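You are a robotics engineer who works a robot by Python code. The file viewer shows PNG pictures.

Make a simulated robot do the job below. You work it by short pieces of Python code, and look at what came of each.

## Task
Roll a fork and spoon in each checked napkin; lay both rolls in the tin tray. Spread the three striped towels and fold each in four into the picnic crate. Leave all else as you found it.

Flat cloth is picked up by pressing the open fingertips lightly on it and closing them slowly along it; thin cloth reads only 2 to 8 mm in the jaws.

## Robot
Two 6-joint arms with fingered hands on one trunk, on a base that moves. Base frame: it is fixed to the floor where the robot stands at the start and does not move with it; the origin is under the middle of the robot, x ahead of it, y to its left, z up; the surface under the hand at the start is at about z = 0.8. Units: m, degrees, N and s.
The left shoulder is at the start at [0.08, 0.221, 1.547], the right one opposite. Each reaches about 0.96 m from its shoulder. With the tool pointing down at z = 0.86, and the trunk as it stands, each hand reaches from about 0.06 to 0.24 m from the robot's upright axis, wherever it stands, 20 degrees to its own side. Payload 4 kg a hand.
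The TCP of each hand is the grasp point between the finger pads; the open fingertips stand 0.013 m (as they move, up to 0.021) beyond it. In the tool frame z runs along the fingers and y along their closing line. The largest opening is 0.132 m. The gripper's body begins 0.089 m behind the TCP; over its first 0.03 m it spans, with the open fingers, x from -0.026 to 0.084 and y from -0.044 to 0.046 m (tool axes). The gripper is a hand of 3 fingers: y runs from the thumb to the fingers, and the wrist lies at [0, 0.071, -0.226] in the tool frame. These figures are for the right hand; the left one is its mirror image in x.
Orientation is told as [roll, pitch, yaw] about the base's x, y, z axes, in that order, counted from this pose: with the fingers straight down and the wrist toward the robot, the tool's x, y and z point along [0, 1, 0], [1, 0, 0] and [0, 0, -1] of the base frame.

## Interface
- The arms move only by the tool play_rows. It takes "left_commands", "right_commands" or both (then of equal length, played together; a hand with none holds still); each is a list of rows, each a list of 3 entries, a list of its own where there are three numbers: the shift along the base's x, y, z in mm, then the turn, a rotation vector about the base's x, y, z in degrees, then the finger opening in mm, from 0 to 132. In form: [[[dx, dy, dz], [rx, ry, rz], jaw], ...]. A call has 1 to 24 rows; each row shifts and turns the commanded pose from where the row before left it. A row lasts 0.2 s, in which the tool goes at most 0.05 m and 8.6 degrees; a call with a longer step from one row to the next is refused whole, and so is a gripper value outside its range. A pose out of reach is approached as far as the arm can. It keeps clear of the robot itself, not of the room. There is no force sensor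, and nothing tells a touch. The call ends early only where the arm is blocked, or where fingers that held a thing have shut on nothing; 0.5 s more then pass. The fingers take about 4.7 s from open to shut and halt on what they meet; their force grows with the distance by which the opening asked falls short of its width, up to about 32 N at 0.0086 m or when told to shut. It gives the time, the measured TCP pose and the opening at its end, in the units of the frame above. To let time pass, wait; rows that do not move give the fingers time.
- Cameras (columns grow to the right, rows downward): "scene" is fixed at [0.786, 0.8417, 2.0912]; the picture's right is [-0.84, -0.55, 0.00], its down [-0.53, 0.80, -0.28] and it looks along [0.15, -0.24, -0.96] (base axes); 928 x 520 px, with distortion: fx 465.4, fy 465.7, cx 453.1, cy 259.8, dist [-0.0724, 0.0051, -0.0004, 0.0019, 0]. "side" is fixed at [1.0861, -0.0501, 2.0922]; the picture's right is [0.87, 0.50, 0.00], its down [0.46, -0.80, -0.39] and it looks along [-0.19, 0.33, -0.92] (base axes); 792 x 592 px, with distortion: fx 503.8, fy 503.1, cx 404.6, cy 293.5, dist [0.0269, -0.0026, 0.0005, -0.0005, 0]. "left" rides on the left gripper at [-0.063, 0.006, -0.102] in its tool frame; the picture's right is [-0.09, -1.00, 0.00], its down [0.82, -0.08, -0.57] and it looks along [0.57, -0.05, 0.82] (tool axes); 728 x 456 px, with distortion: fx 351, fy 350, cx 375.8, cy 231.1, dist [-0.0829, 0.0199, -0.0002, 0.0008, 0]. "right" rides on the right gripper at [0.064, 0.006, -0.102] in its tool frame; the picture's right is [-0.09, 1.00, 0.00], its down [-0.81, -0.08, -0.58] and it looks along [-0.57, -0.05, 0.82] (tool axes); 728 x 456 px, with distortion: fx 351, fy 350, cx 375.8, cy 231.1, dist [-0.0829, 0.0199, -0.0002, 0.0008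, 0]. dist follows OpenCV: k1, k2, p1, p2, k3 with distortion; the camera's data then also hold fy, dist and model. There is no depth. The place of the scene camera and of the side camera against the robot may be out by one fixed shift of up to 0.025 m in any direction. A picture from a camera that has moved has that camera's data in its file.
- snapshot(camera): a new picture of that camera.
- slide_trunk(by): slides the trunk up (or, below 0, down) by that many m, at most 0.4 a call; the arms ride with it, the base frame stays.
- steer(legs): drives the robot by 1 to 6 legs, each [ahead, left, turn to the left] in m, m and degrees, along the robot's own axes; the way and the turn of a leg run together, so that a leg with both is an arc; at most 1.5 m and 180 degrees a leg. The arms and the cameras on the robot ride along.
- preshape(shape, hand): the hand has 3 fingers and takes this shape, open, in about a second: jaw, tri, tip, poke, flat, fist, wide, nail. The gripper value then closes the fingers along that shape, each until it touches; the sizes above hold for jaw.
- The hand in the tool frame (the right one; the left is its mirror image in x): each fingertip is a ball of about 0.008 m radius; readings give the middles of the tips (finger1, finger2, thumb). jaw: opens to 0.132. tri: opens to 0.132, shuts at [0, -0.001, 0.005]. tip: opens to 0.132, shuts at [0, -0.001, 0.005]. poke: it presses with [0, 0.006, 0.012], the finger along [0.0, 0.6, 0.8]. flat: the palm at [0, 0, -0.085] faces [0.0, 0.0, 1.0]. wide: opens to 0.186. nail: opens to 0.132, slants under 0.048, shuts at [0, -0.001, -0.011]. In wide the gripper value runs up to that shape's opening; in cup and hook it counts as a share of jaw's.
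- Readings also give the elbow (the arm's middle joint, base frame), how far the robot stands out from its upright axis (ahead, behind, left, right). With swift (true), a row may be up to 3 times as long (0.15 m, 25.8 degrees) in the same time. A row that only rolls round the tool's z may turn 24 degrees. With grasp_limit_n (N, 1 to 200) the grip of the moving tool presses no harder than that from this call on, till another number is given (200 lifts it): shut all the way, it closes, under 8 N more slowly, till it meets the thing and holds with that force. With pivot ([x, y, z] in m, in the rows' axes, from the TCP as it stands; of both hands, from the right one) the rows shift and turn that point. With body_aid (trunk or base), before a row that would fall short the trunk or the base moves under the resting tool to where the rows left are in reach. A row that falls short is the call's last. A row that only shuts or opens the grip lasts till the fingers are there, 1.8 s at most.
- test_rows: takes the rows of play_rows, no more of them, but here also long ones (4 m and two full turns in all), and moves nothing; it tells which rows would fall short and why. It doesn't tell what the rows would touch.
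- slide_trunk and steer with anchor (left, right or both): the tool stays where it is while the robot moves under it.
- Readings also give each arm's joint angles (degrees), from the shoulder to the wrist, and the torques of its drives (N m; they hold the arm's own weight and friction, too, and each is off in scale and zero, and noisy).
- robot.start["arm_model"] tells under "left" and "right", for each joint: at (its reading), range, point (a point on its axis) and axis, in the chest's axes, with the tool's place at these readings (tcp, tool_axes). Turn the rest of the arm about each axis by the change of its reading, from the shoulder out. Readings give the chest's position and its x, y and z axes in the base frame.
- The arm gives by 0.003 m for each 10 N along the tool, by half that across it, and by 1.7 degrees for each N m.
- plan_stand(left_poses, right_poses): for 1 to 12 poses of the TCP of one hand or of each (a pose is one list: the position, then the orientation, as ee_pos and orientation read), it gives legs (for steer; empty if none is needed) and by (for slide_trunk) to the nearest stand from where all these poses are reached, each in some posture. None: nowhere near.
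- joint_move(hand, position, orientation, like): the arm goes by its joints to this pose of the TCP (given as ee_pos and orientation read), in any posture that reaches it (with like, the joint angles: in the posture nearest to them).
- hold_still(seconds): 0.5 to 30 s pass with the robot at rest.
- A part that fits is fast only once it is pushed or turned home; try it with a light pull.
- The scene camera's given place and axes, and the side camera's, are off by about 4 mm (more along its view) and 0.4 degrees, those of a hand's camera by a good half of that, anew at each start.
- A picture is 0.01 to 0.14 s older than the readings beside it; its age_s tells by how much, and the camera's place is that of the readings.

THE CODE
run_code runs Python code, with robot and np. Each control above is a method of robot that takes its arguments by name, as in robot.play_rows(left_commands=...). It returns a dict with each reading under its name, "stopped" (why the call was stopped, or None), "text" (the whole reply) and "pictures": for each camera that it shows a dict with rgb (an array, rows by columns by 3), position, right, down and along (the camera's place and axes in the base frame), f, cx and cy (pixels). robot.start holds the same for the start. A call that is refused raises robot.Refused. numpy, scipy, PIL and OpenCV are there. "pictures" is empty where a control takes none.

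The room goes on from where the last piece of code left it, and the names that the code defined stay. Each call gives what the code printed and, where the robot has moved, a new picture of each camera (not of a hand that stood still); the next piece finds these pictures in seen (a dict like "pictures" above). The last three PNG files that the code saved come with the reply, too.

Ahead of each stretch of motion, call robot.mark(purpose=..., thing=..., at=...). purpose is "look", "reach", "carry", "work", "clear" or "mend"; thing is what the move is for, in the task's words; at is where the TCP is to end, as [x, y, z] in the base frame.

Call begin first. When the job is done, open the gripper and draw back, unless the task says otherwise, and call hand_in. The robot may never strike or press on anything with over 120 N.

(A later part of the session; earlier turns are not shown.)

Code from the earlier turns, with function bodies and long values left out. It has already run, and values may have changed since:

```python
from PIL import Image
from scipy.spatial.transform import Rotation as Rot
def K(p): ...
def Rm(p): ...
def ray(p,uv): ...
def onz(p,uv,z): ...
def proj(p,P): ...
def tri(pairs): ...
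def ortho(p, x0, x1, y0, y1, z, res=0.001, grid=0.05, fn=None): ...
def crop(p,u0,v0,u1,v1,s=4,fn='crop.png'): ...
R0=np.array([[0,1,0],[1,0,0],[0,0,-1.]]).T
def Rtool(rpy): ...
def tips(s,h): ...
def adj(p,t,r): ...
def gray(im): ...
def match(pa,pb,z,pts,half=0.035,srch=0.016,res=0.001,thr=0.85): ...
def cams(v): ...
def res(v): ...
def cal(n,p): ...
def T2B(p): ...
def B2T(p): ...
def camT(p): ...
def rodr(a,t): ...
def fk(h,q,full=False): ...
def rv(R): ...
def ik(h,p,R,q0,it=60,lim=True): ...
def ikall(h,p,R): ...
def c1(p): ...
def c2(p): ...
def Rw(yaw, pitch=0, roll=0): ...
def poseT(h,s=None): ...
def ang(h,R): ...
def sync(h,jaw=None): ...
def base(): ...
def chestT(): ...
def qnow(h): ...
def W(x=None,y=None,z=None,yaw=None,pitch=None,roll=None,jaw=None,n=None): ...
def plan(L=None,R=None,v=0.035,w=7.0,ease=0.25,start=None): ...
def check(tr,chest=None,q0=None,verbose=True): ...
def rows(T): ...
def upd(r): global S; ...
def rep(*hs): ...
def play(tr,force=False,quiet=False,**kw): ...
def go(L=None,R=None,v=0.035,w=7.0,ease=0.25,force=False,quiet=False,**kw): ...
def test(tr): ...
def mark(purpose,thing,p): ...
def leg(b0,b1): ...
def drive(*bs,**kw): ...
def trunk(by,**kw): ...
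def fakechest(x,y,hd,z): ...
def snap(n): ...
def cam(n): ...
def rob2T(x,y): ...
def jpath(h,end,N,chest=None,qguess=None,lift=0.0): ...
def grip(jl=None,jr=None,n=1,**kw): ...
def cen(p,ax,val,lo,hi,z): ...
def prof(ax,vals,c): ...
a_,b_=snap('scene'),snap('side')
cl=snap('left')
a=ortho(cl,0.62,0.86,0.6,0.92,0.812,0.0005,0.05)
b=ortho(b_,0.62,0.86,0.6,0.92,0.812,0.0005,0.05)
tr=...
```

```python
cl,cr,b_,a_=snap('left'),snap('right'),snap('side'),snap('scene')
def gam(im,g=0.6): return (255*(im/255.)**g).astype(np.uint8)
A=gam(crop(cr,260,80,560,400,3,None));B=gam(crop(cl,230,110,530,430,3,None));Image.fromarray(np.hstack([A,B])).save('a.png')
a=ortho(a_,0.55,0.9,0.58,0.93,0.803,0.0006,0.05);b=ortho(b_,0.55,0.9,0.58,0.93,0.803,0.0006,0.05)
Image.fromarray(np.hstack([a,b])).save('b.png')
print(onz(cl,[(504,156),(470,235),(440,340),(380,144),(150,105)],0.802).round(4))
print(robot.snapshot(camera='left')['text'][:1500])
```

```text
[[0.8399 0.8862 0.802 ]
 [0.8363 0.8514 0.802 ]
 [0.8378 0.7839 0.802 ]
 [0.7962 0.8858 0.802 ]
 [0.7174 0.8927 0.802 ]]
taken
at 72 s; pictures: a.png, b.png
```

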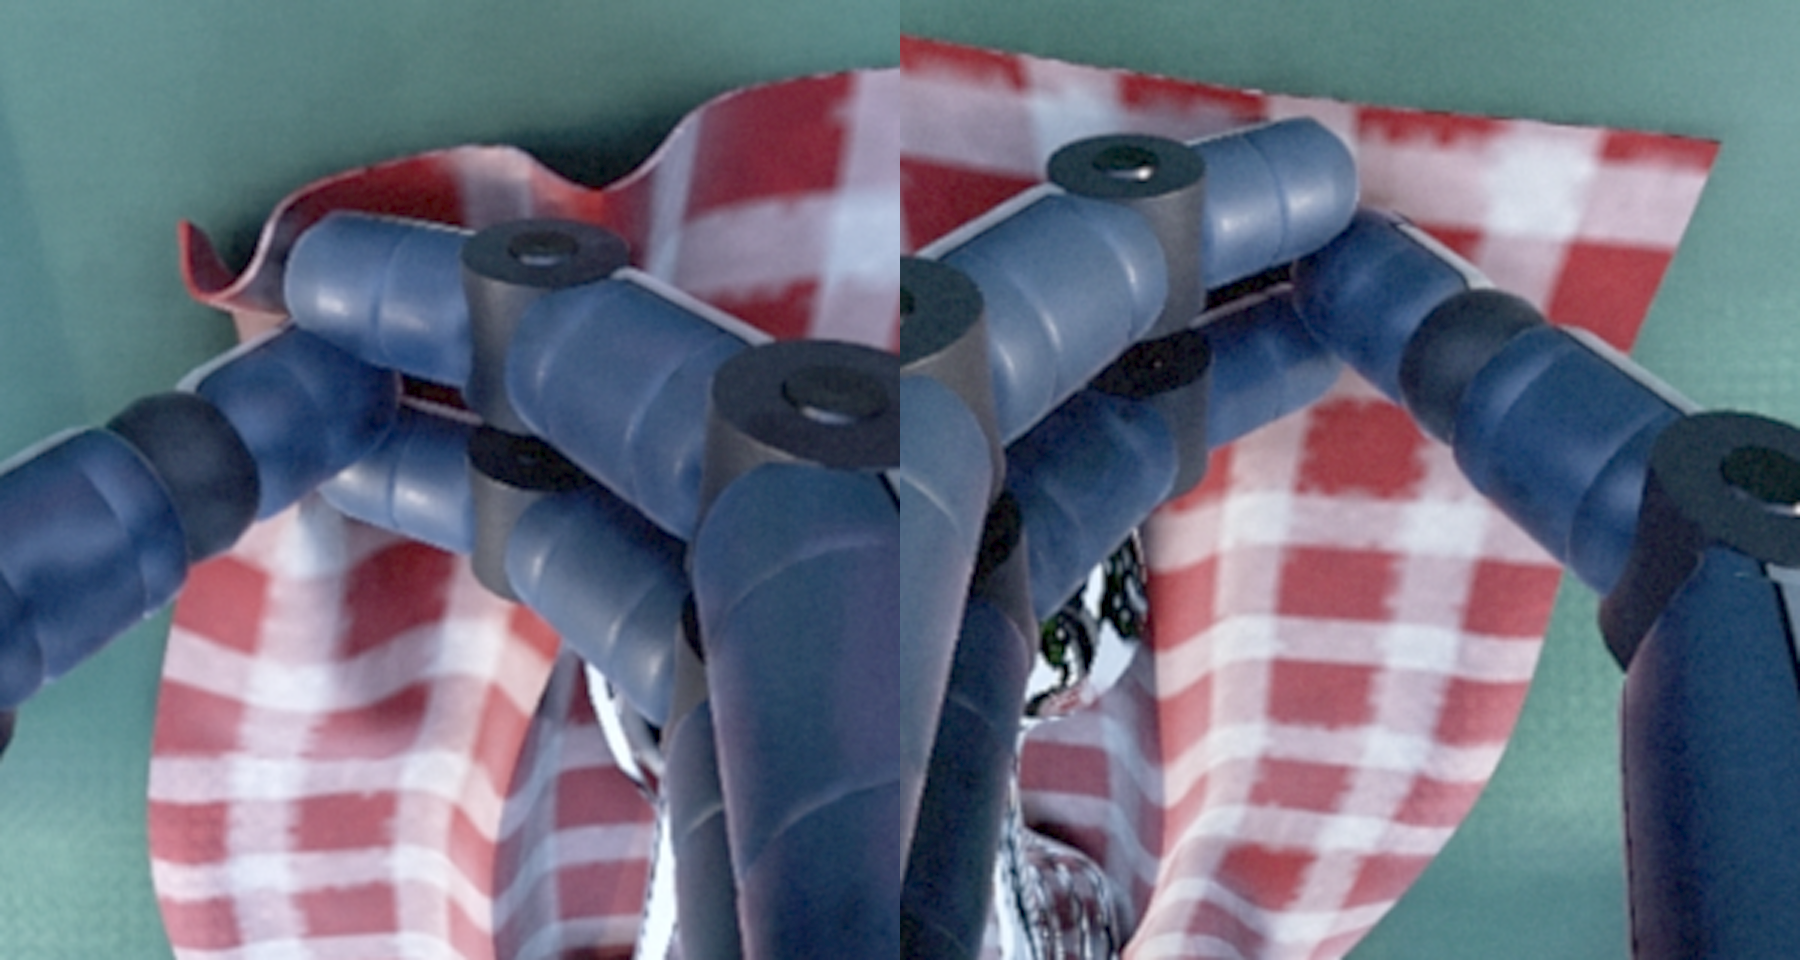

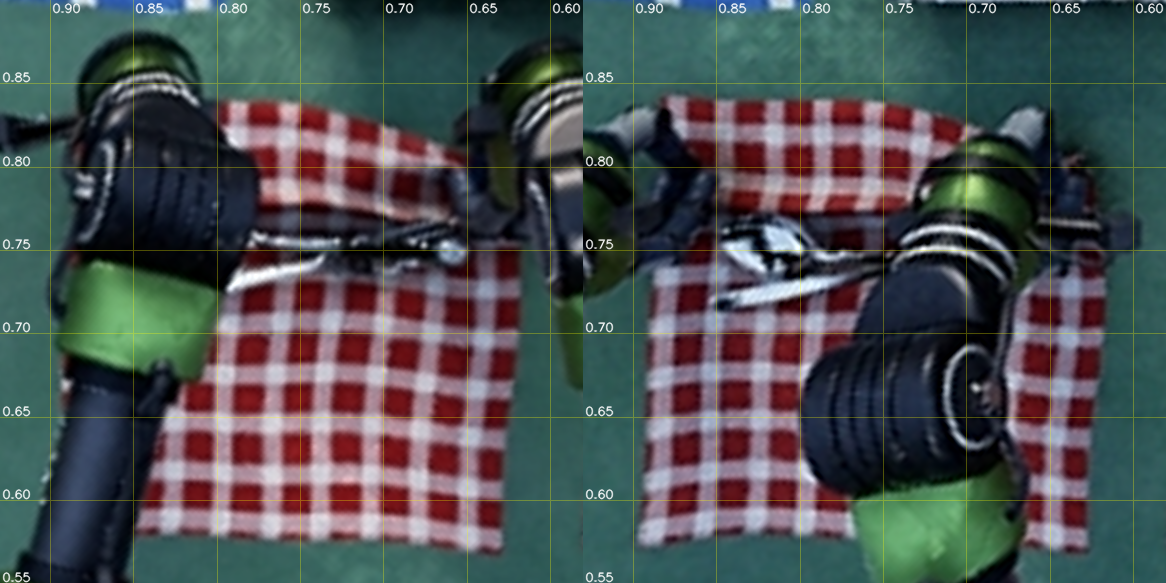

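```python
mark('mend','checked napkin',[0.793,0.871,0.812])
go([W(0.799,0.868,0.823,pitch=0.5,jaw=6,n=1.5),W(0.801,0.871,0.826,pitch=0,jaw=44,n=7),W(z=0.8115,n=2.5)],ease=0,quiet=True,grasp_limit_n=14);rep('left')
Image.fromarray(gam(snap('left')['rgb'])).save('a.png')
go([W(0.797,jaw=23,n=7)],ease=0,quiet=True);rep('left')
Image.fromarray(gam(snap('left')['rgb'])).save('b.png')
```

```text
left T [0.8015, 0.8716, 0.8143] [-180.0, 0.1, -0.1] err mm [0.5, 0.6, 2.8] grip 0.0433 tips [[-0.0116, 0.0298, 0.005], [0.012, 0.0294, 0.0046], [0.0002, -0.0303, 0.0039]] q [-12.0, 13.0, 86.0, -9.0, -60.0, -166.0] tau [1.35, 10.72, 0.38, 3.84, 0.29, 0.34, 0.22]
base [0.1983, 0.7528, -0.4] chest z 1.38 t 75.4
left T [0.7972, 0.8709, 0.8132] [-180.0, 0.2, -0.1] err mm [0.2, -0.1, 1.7] grip 0.0187 tips [[-0.0118, 0.0149, 0.0044], [0.0122, 0.0146, 0.0036], [-0.0002, -0.0151, 0.0032]] q [-12.0, 12.0, 87.0, -9.0, -60.0, -165.0] tau [1.42, 11.34, -0.15, 5.27, 0.15, 0.54, 0.15]
base [0.1983, 0.7528, -0.4] chest z 1.38 t 77.9
at 78 s; pictures: scene, left, side, a.png, b.png
```

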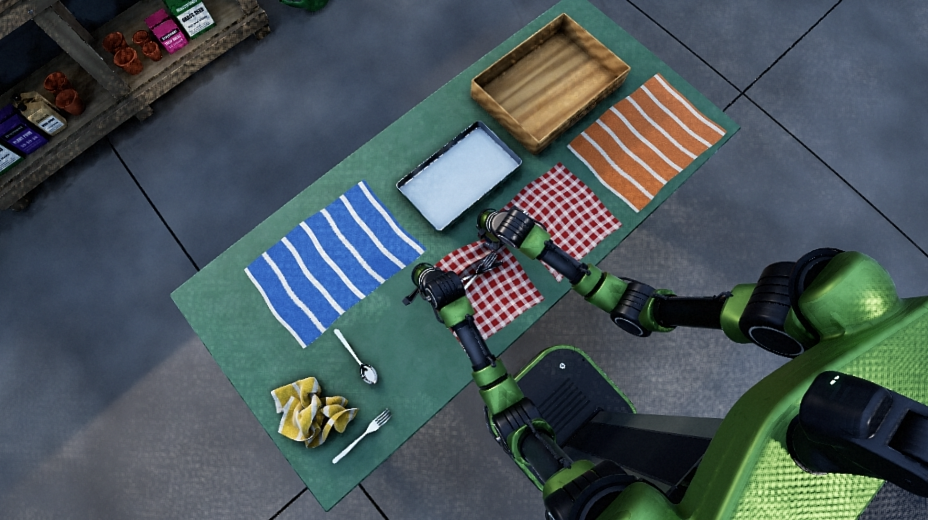

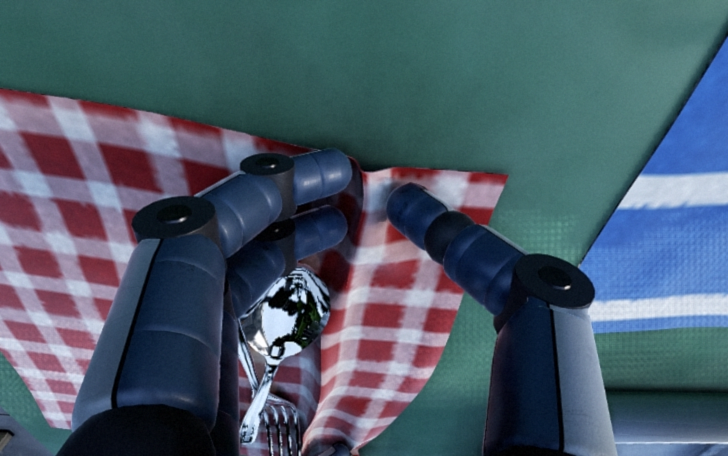

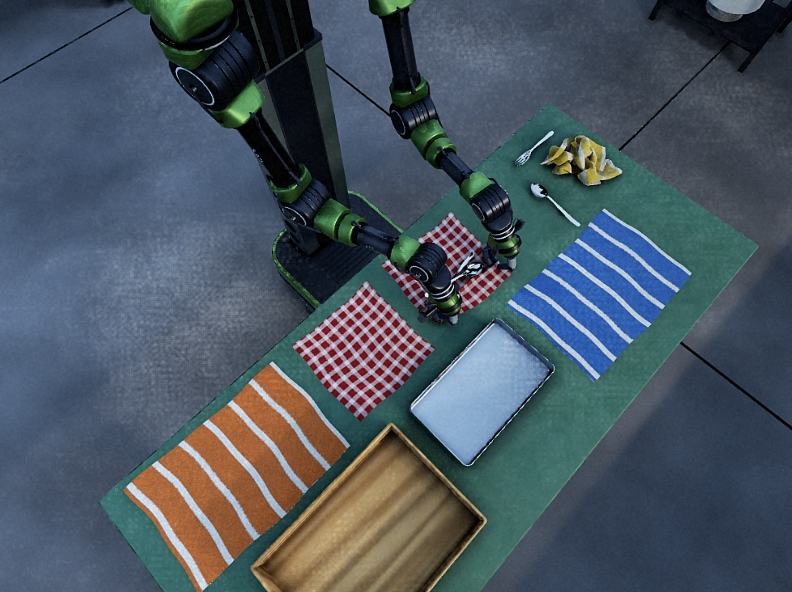

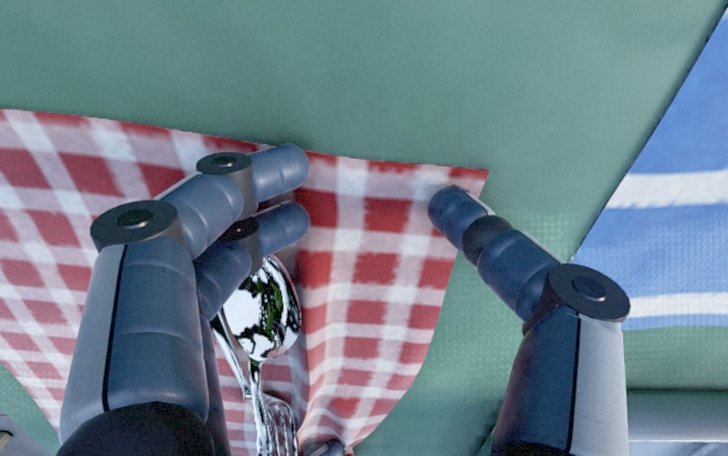

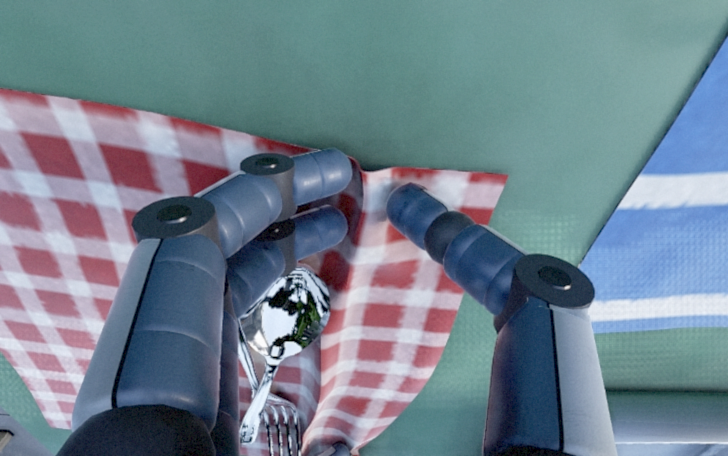

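```python
go([W(0.8075,z=0.8135,jaw=38,n=4),W(0.8085,z=0.8125,pitch=2.6,n=2)],ease=0,quiet=True);rep('left')
Image.fromarray(gam(snap('left')['rgb'])).save('a.png')
go([W(0.801,pitch=3.8,jaw=20,n=6)],ease=0,quiet=True);rep('left')
Image.fromarray(gam(snap('left')['rgb'])).save('b.png')
```

```text
left T [0.8078, 0.8714, 0.8122] [-180.0, 2.6, -0.2] err mm [-0.7, 0.4, -0.3] grip 0.0265 tips [[-0.0124, 0.0166, 0.0033], [0.0123, 0.0176, 0.0035], [0.0003, -0.0145, 0.0013]] q [-12.0, 15.0, 83.0, -8.0, -62.0, -166.0] tau [1.43, 13.74, 0.48, 6.27, 0.08, 0.5, 0.17]
base [0.1983, 0.7528, -0.4] chest z 1.3799 t 79.7
left T [0.802, 0.871, 0.8136] [-180.0, 3.6, -0.0] err mm [1.0, -0.0, 1.1] grip 0.0207 tips [[-0.0116, 0.0157, 0.0038], [0.0124, 0.0154, 0.0042], [0.0006, -0.0156, 0.002]] q [-12.0, 15.0, 84.0, -8.0, -64.0, -166.0] tau [1.75, 11.22, -0.39, 4.79, 0.31, 0.03, 0.12]
base [0.1983, 0.7528, -0.4] chest z 1.3799 t 82.2
at 82 s; pictures: scene, left, side, a.png, b.png
```

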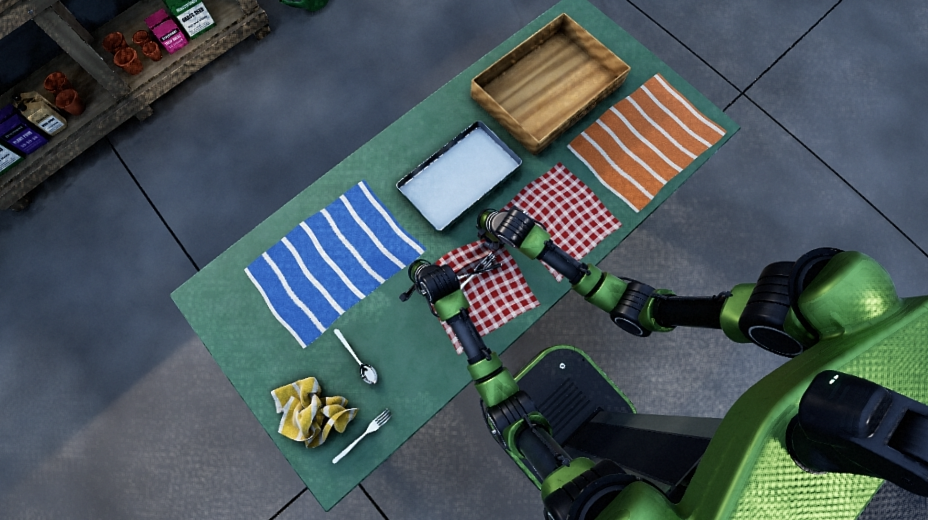

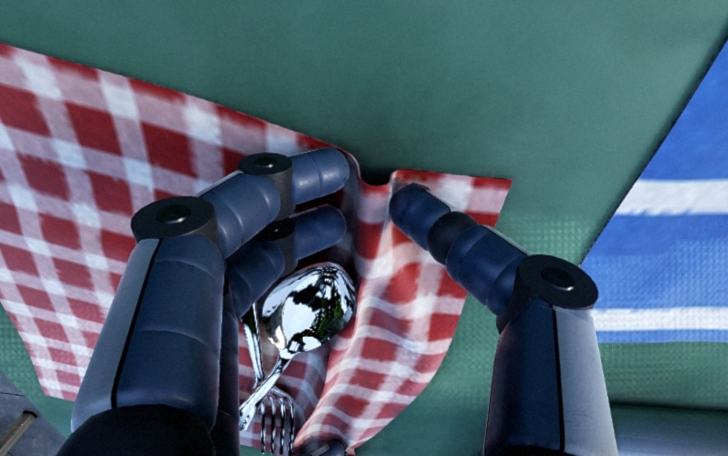

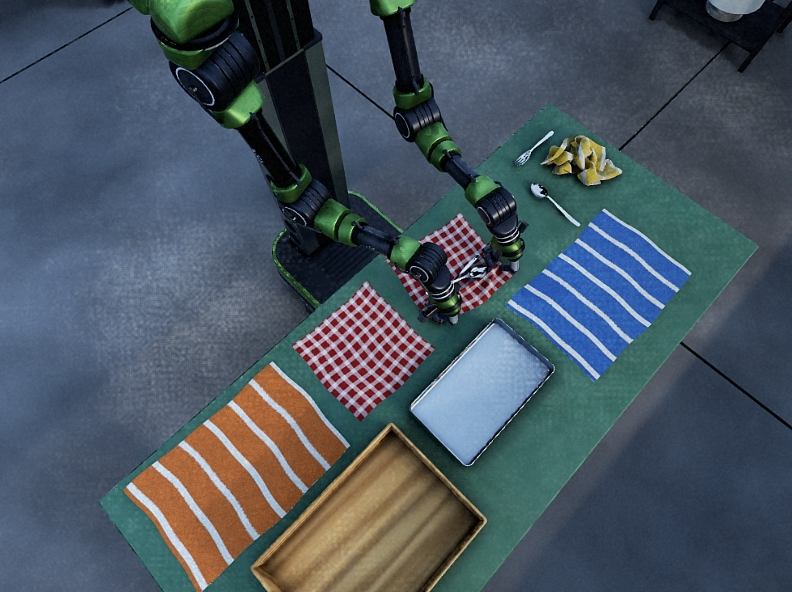

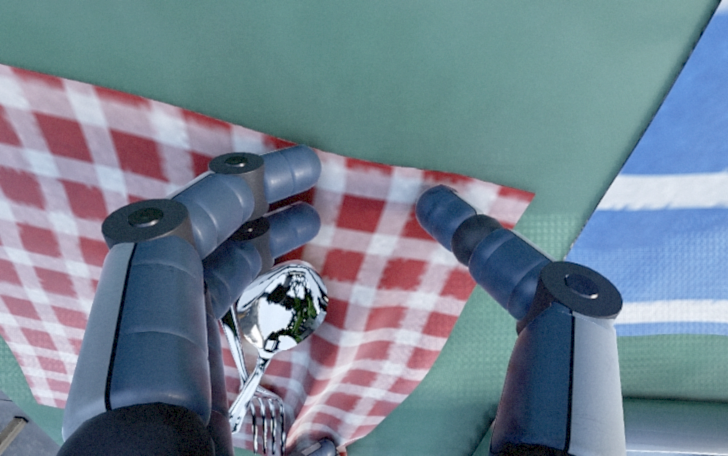

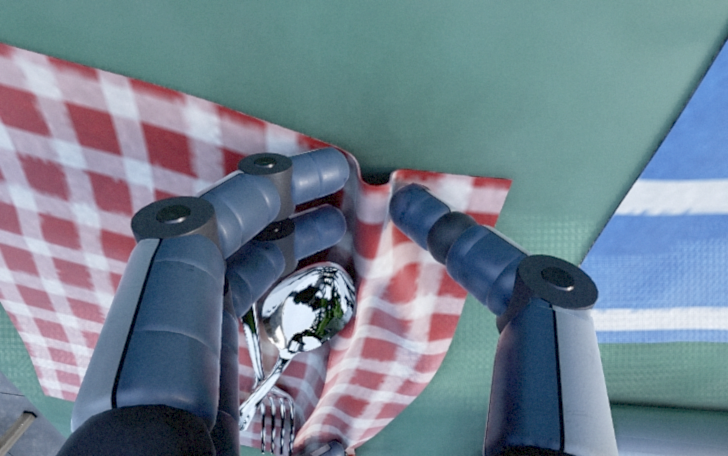

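```python
go([W(0.796,pitch=5,jaw=0,n=6),W(n=2)],ease=0,quiet=True);rep('left')
Image.fromarray(gam(snap('left')['rgb'])).save('a.png')
mark('work','checked napkin',[0.725,0.866,0.838])
go([W(0.793,0.868,0.838,pitch=-3)],[W(0.789,0.648,0.838,pitch=-4)],v=0.008,quiet=True);rep()
```

```text
left T [0.7959, 0.8712, 0.8128] [-180.0, 4.7, -0.1] err mm [-0.1, 0.2, 0.3] grip 0.0051 tips [[-0.0118, 0.0057, 0.0032], [0.012, 0.0073, 0.0022], [-0.0006, -0.0053, 0.0012]] q [-12.0, 15.0, 84.0, -8.0, -65.0, -166.0] tau [1.46, 13.23, -0.15, 7.17, 0.02, 0.59, 0.15]
base [0.1983, 0.7528, -0.4] chest z 1.3799 t 84.0
left T [0.7928, 0.8679, 0.8384] [-180.0, -2.7, 0.1] err mm [-0.2, -0.1, 0.4] grip 0.0051 tips [[-0.0118, 0.0057, 0.0032], [0.012, 0.0073, 0.0022], [-0.0002, -0.004, 0.0004]] q [-13.0, 10.0, 93.0, -10.0, -62.0, -165.0] tau [1.43, 12.84, 0.1, 6.07, 0.01, 0.65, 0.1]
right T [0.7895, 0.6469, 0.8379] [180.0, -4.0, 0.2] err mm [0.5, -1.1, -0.1] grip 0.0 tips [[0.0113, 0.0038, 0.003], [-0.0121, 0.0042, 0.0037], [-0.0009, -0.0032, 0.001]] q [-15.0, 10.0, 94.0, -12.0, -61.0, -163.0] tau [0.31, 5.13, 0.61, 9.37, -0.08, 0.71, -0.45]
base [0.1983, 0.7528, -0.4] chest z 1.3799 t 85.4
at 85 s; pictures: scene, right, left, side, a.png
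```

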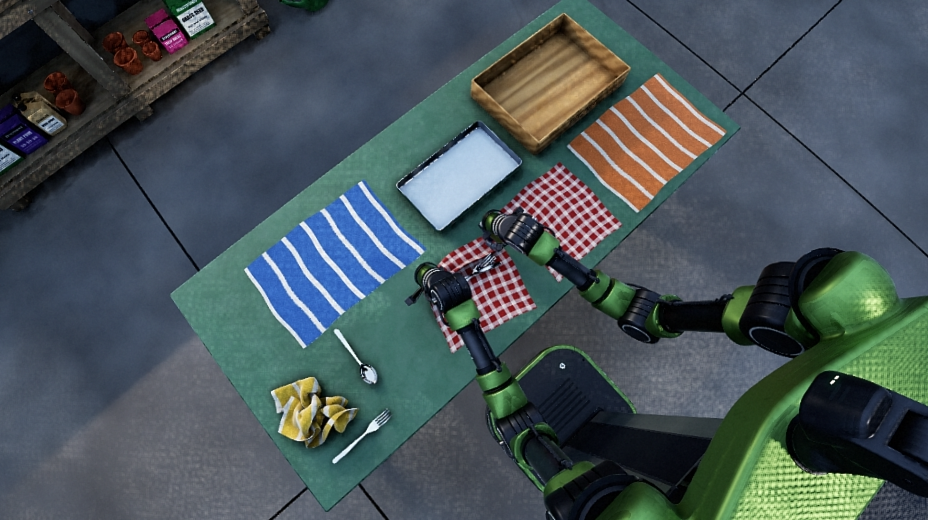

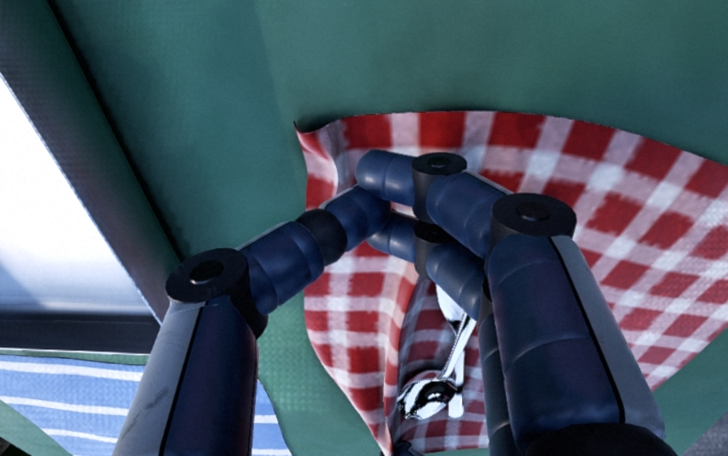

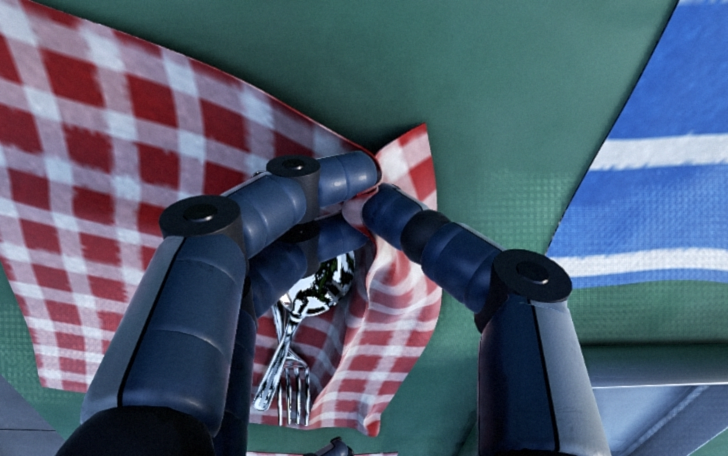

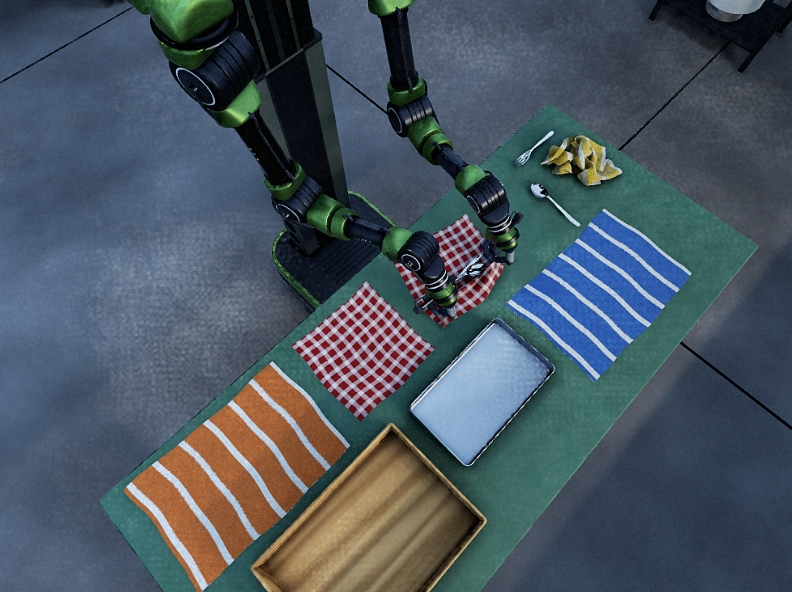

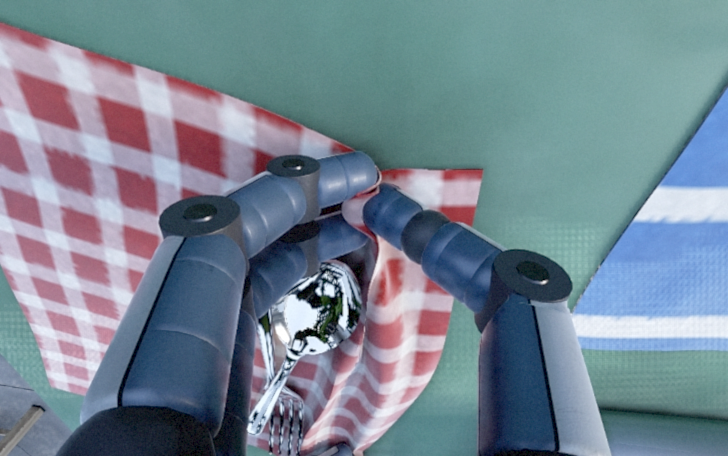

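```python
def views(x0,x1,y0,y1,z=0.803,res=0.0006,names=('scene','side','left','right'),fn='a.png',g=0.8):
    ims=[gam(ortho(snap(n),x0,x1,y0,y1,z,res,0.05),g) for n in names]
    im=np.hstack(ims) if len(ims)<=2 else np.vstack([np.hstack(ims[:2]),np.hstack((ims[2:]+[ims[0]*0])[:2])])
    Image.fromarray(im).save(fn)
views(0.55,0.9,0.56,0.93)
```

```text
at 85 s; pictures: a.png
```

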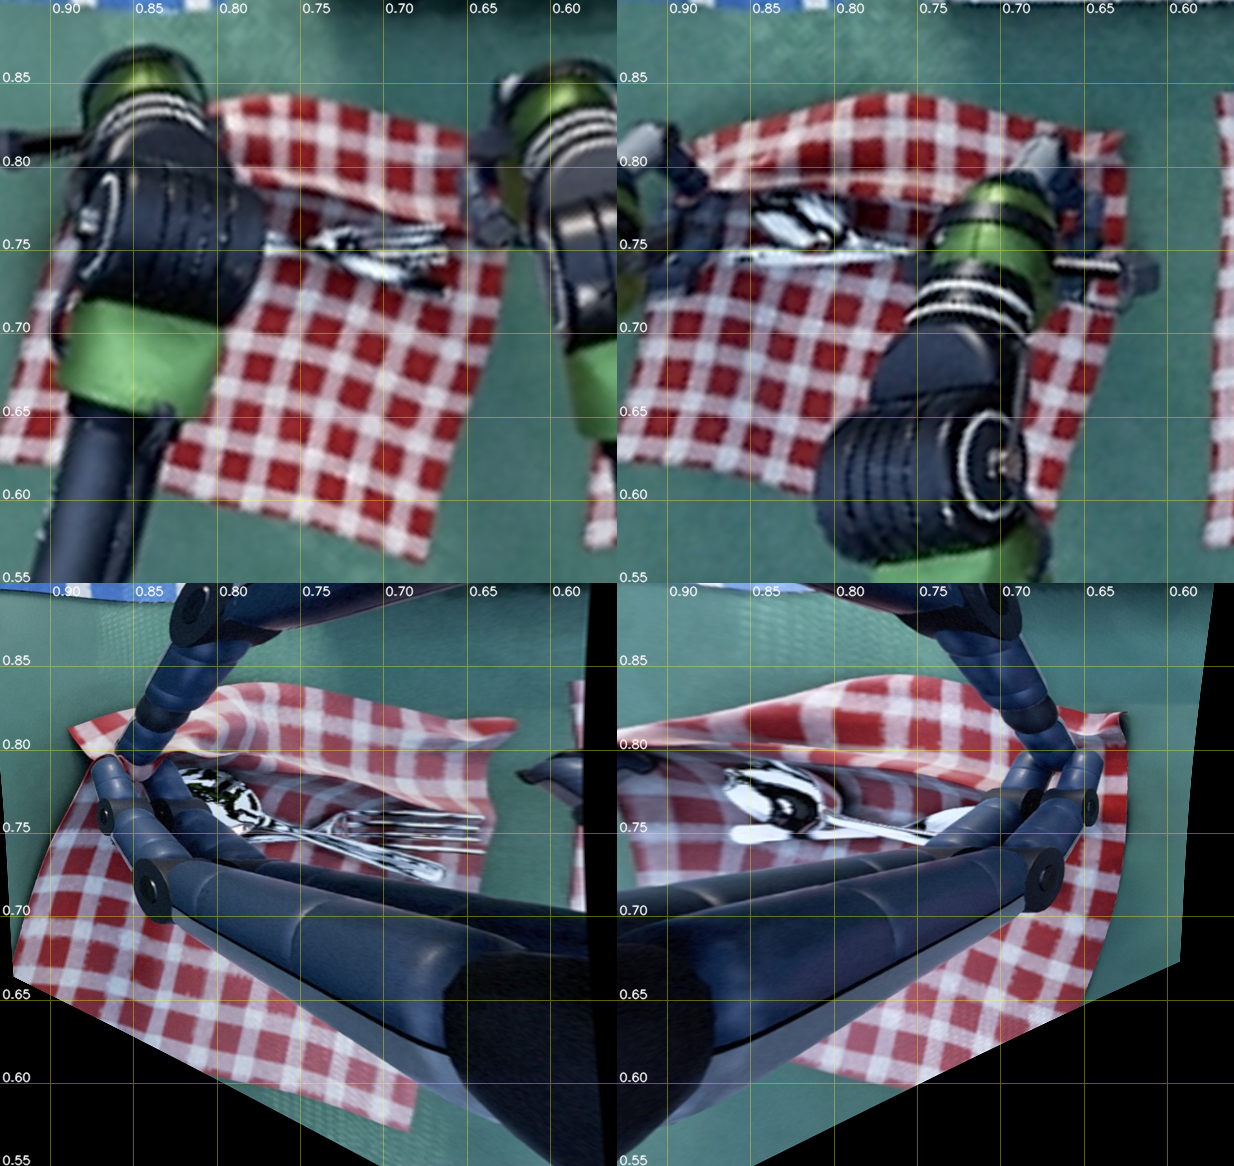

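```python
mark('mend','checked napkin',[0.79,0.644,0.812])
go(None,[W(0.7905,0.644,0.832,180,1.8,0,30,n=6),W(z=0.812,n=3),W(n=1)],ease=0,quiet=True,grasp_limit_n=14);rep('right')
Image.fromarray(gam(snap('right')['rgb'])).save('a.png')
go(None,[W(z=0.8115,pitch=3.2,jaw=12,n=6),W(n=1)],ease=0,quiet=True);rep('right')
```

```text
right T [0.7914, 0.6435, 0.8149] [180.0, 1.3, -0.0] err mm [0.9, -0.5, 2.9] grip 0.0296 tips [[0.0133, 0.0233, 0.0048], [-0.0126, 0.0226, 0.0049], [0.0001, -0.0226, 0.0038]] q [-14.0, 13.0, 87.0, -10.0, -62.0, -164.0] tau [-1.46, 3.47, 0.91, 6.32, 0.2, 0.05, -0.33]
base [0.1983, 0.7528, -0.4] chest z 1.3801 t 87.6
right T [0.791, 0.643, 0.8136] [180.0, 3.1, -0.1] err mm [0.5, -1.0, 2.1] grip 0.0066 tips [[0.0128, 0.0095, 0.004], [-0.0122, 0.0095, 0.0054], [-0.0003, -0.0079, 0.0022]] q [-14.0, 14.0, 85.0, -9.0, -64.0, -165.0] tau [0.01, 4.5, 0.69, 7.63, 0.0, 0.35, -0.47]
base [0.1983, 0.7528, -0.4] chest z 1.38 t 89.7
at 90 s; pictures: scene, right, side, a.png
```

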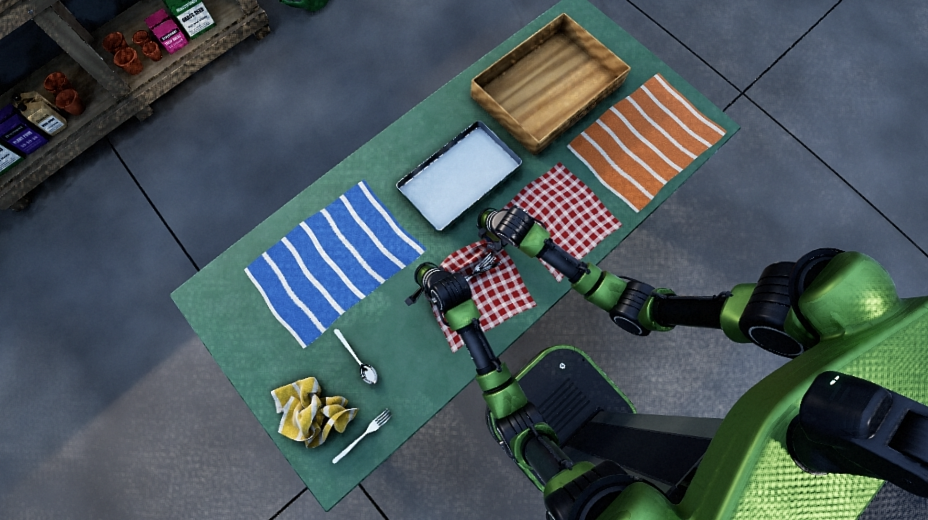

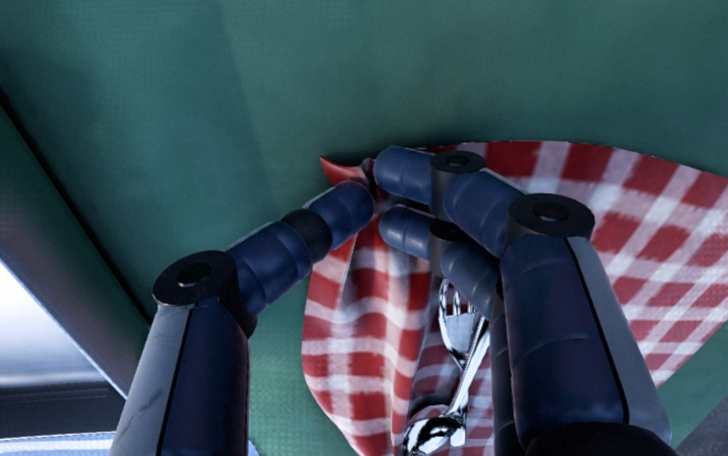

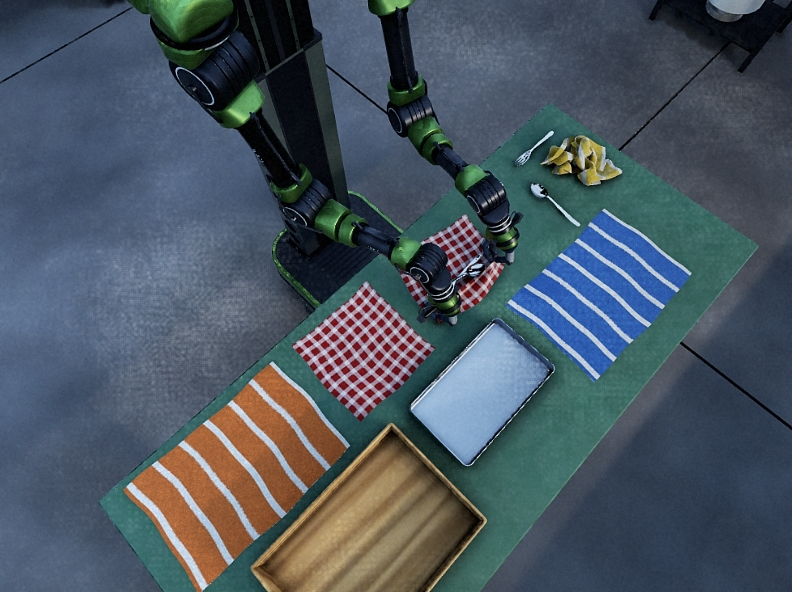

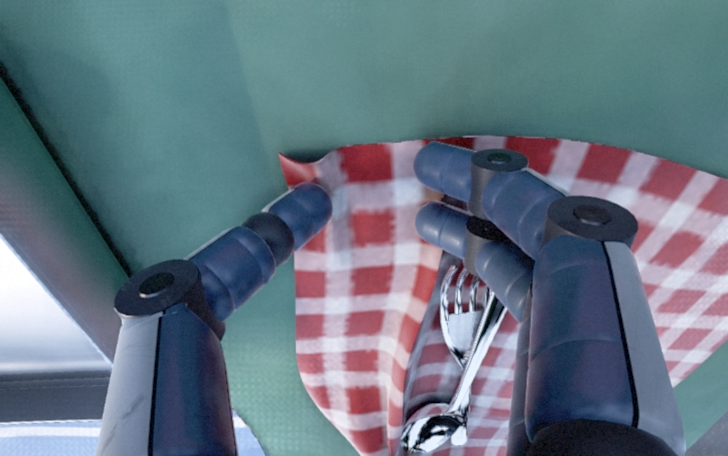

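```python
cl,cr=snap('left'),snap('right')
A=gam(crop(cr,290,120,490,330,4,None),0.5);B=gam(crop(cl,250,320,450,456,4,None),0.6);B=np.vstack([B,np.zeros((A.shape[0]-B.shape[0],B.shape[1],3),np.uint8)]);Image.fromarray(np.hstack([A,B])).save('a.png')
```

```text
at 90 s; pictures: a.png
```

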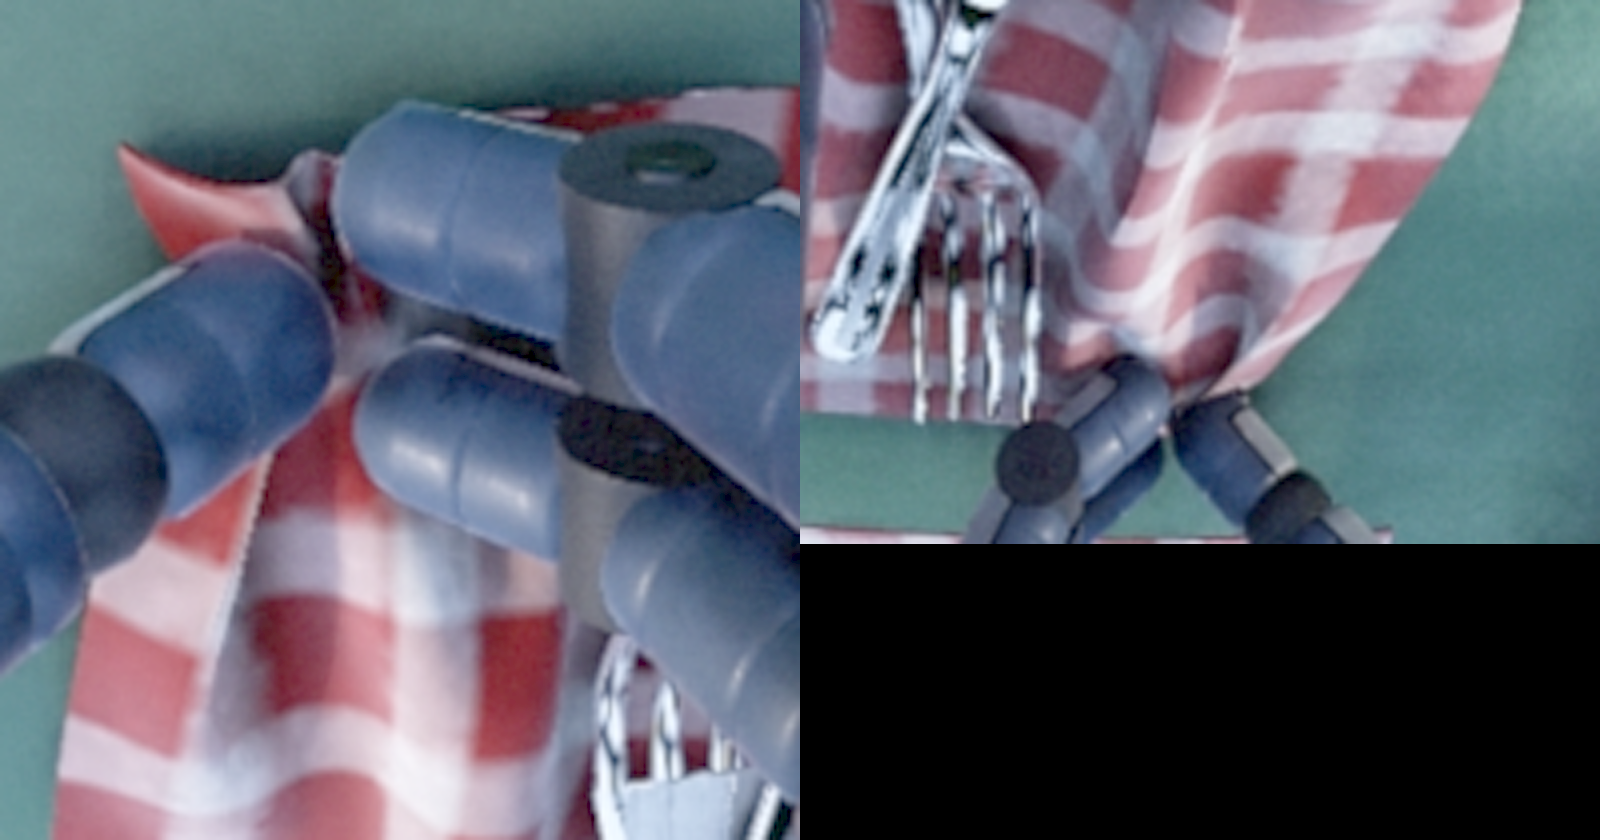

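```python
def ori(yaw,tilt=0.0,pitch=0.0,roll=0.0):
    # tilt>0 lowers the thumb
    R=Rw(yaw,pitch,roll)@Rot.from_euler('x',-tilt,degrees=True).as_matrix()
    a=Rot.from_matrix(R@R0.T).as_euler('zyx',degrees=True);a[0]+=360*np.round((yaw-a[0])/360)
    return dict(yaw=a[0],pitch=a[1],roll=a[2])
print(ori(180,3),ori(130,3))
go(None,[W(z=0.826,jaw=18,n=2),W(0.795,0.652,0.84,**ori(128,0.5),jaw=48,n=6)],quiet=True,w=7.5);rep('right')
views(0.70,0.88,0.58,0.78,res=0.0003,names=('right','left'))
```

```text
{'yaw': np.float64(180.0), 'pitch': np.float64(3.0000000000000044), 'roll': np.float64(-0.0)} {'yaw': np.float64(129.96131362456745), 'pitch': np.float64(1.927845574294322), 'roll': np.float64(2.299001176333797)}
right T [0.7955, 0.6509, 0.8401] [127.9, 0.2, 0.3] err mm [0.5, -1.1, 0.1] grip 0.0468 tips [[0.0122, 0.0308, 0.005], [-0.0121, 0.0321, 0.0048], [-0.0003, -0.0331, 0.0041]] q [-20.0, 20.0, 80.0, -37.0, -87.0, -111.0] tau [0.02, 7.47, 0.46, 9.85, -0.32, 0.34, -0.39]
base [0.1983, 0.7528, -0.4] chest z 1.3799 t 93.4
at 93 s; pictures: scene, right, side, a.png
```

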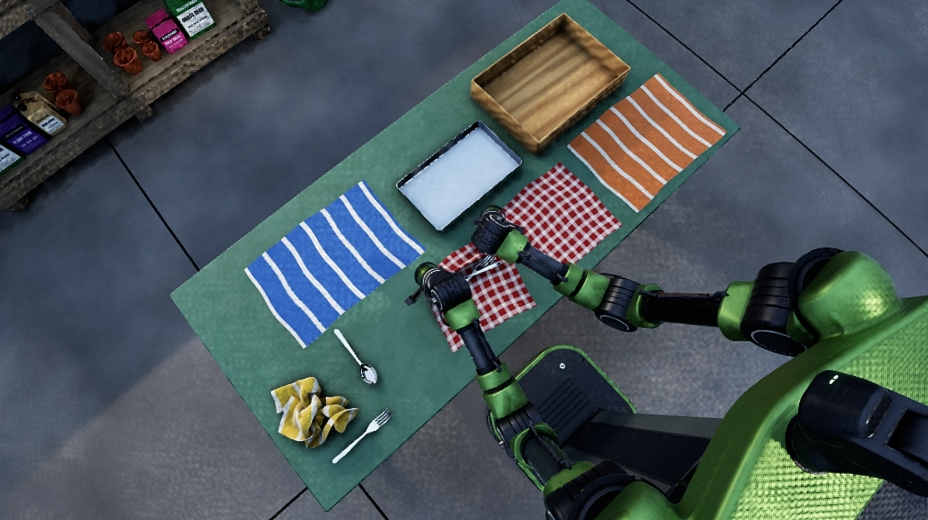

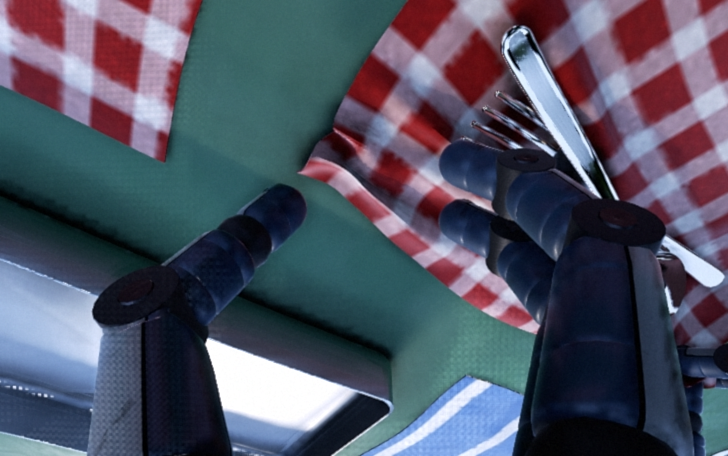

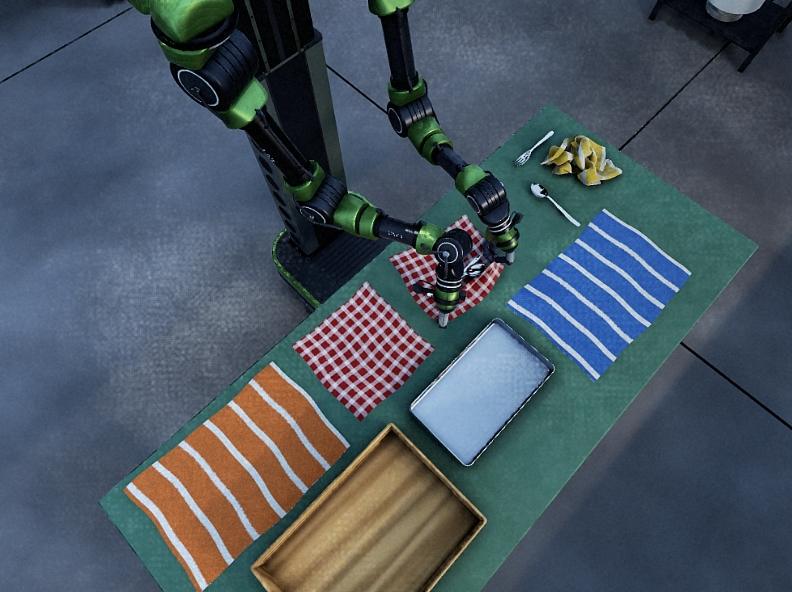

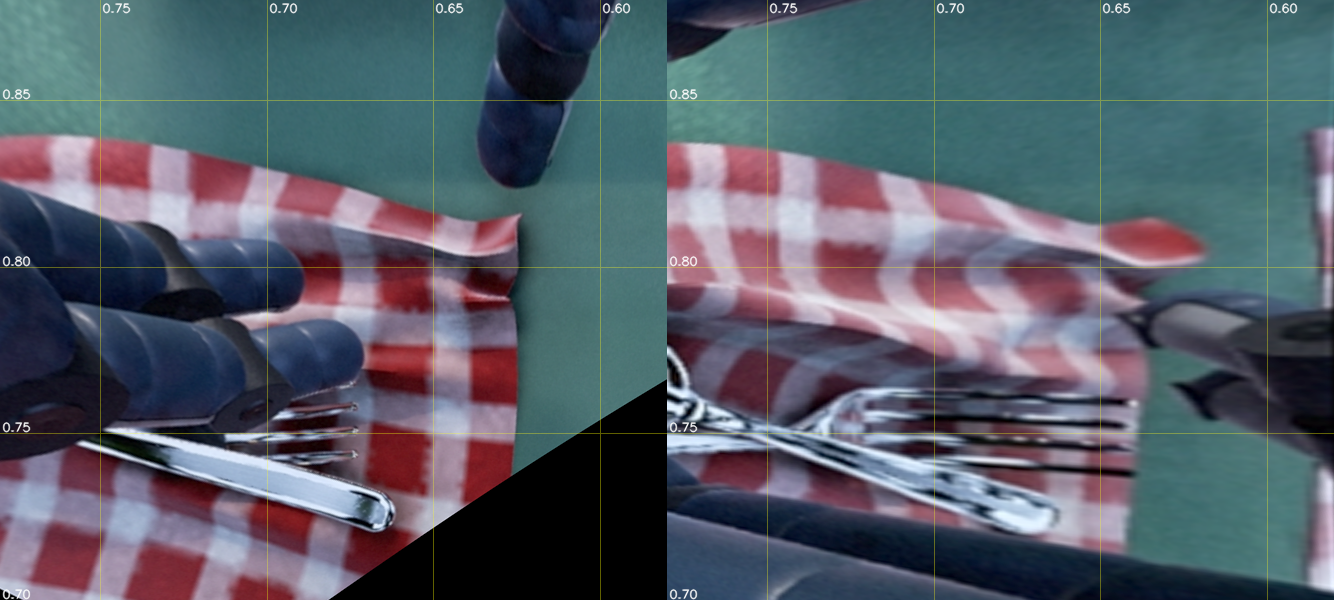

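```python
go(None,[W(0.7945,0.643,0.832,**ori(178,0.4),jaw=38,n=6),W(z=0.8092,n=3),W(n=1)],ease=0,quiet=True,w=8,grasp_limit_n=22);rep('right')
Image.fromarray(gam(snap('right')['rgb'])).save('a.png')
go(None,[W(z=0.8088,**ori(178,0.8),jaw=20,n=6),W(n=1)],ease=0,quiet=True);rep('right')
```

```text
right T [0.7958, 0.6425, 0.8147] [177.7, 0.5, 0.0] err mm [1.3, -0.5, 5.5] grip 0.0374 tips [[0.0124, 0.029, 0.0054], [-0.0125, 0.027, 0.0052], [-0.0005, -0.0273, 0.0036]] q [-14.0, 13.0, 86.0, -12.0, -61.0, -162.0] tau [-0.6, 1.17, 1.48, 5.72, -0.12, 0.29, -0.37]
base [0.1983, 0.7528, -0.4] chest z 1.38 t 97.2
right T [0.7963, 0.6423, 0.8147] [177.7, 0.2, 0.1] err mm [1.8, -0.7, 5.9] grip 0.0226 tips [[0.0124, 0.0185, 0.0051], [-0.0124, 0.0214, 0.0055], [0.0001, -0.0196, 0.0037]] q [-14.0, 13.0, 86.0, -12.0, -61.0, -162.0] tau [-0.9, 1.43, 0.41, 3.48, 0.08, -0.02, -0.44]
base [0.1983, 0.7528, -0.4] chest z 1.38 t 99.3
at 99 s; pictures: scene, right, side, a.png
```

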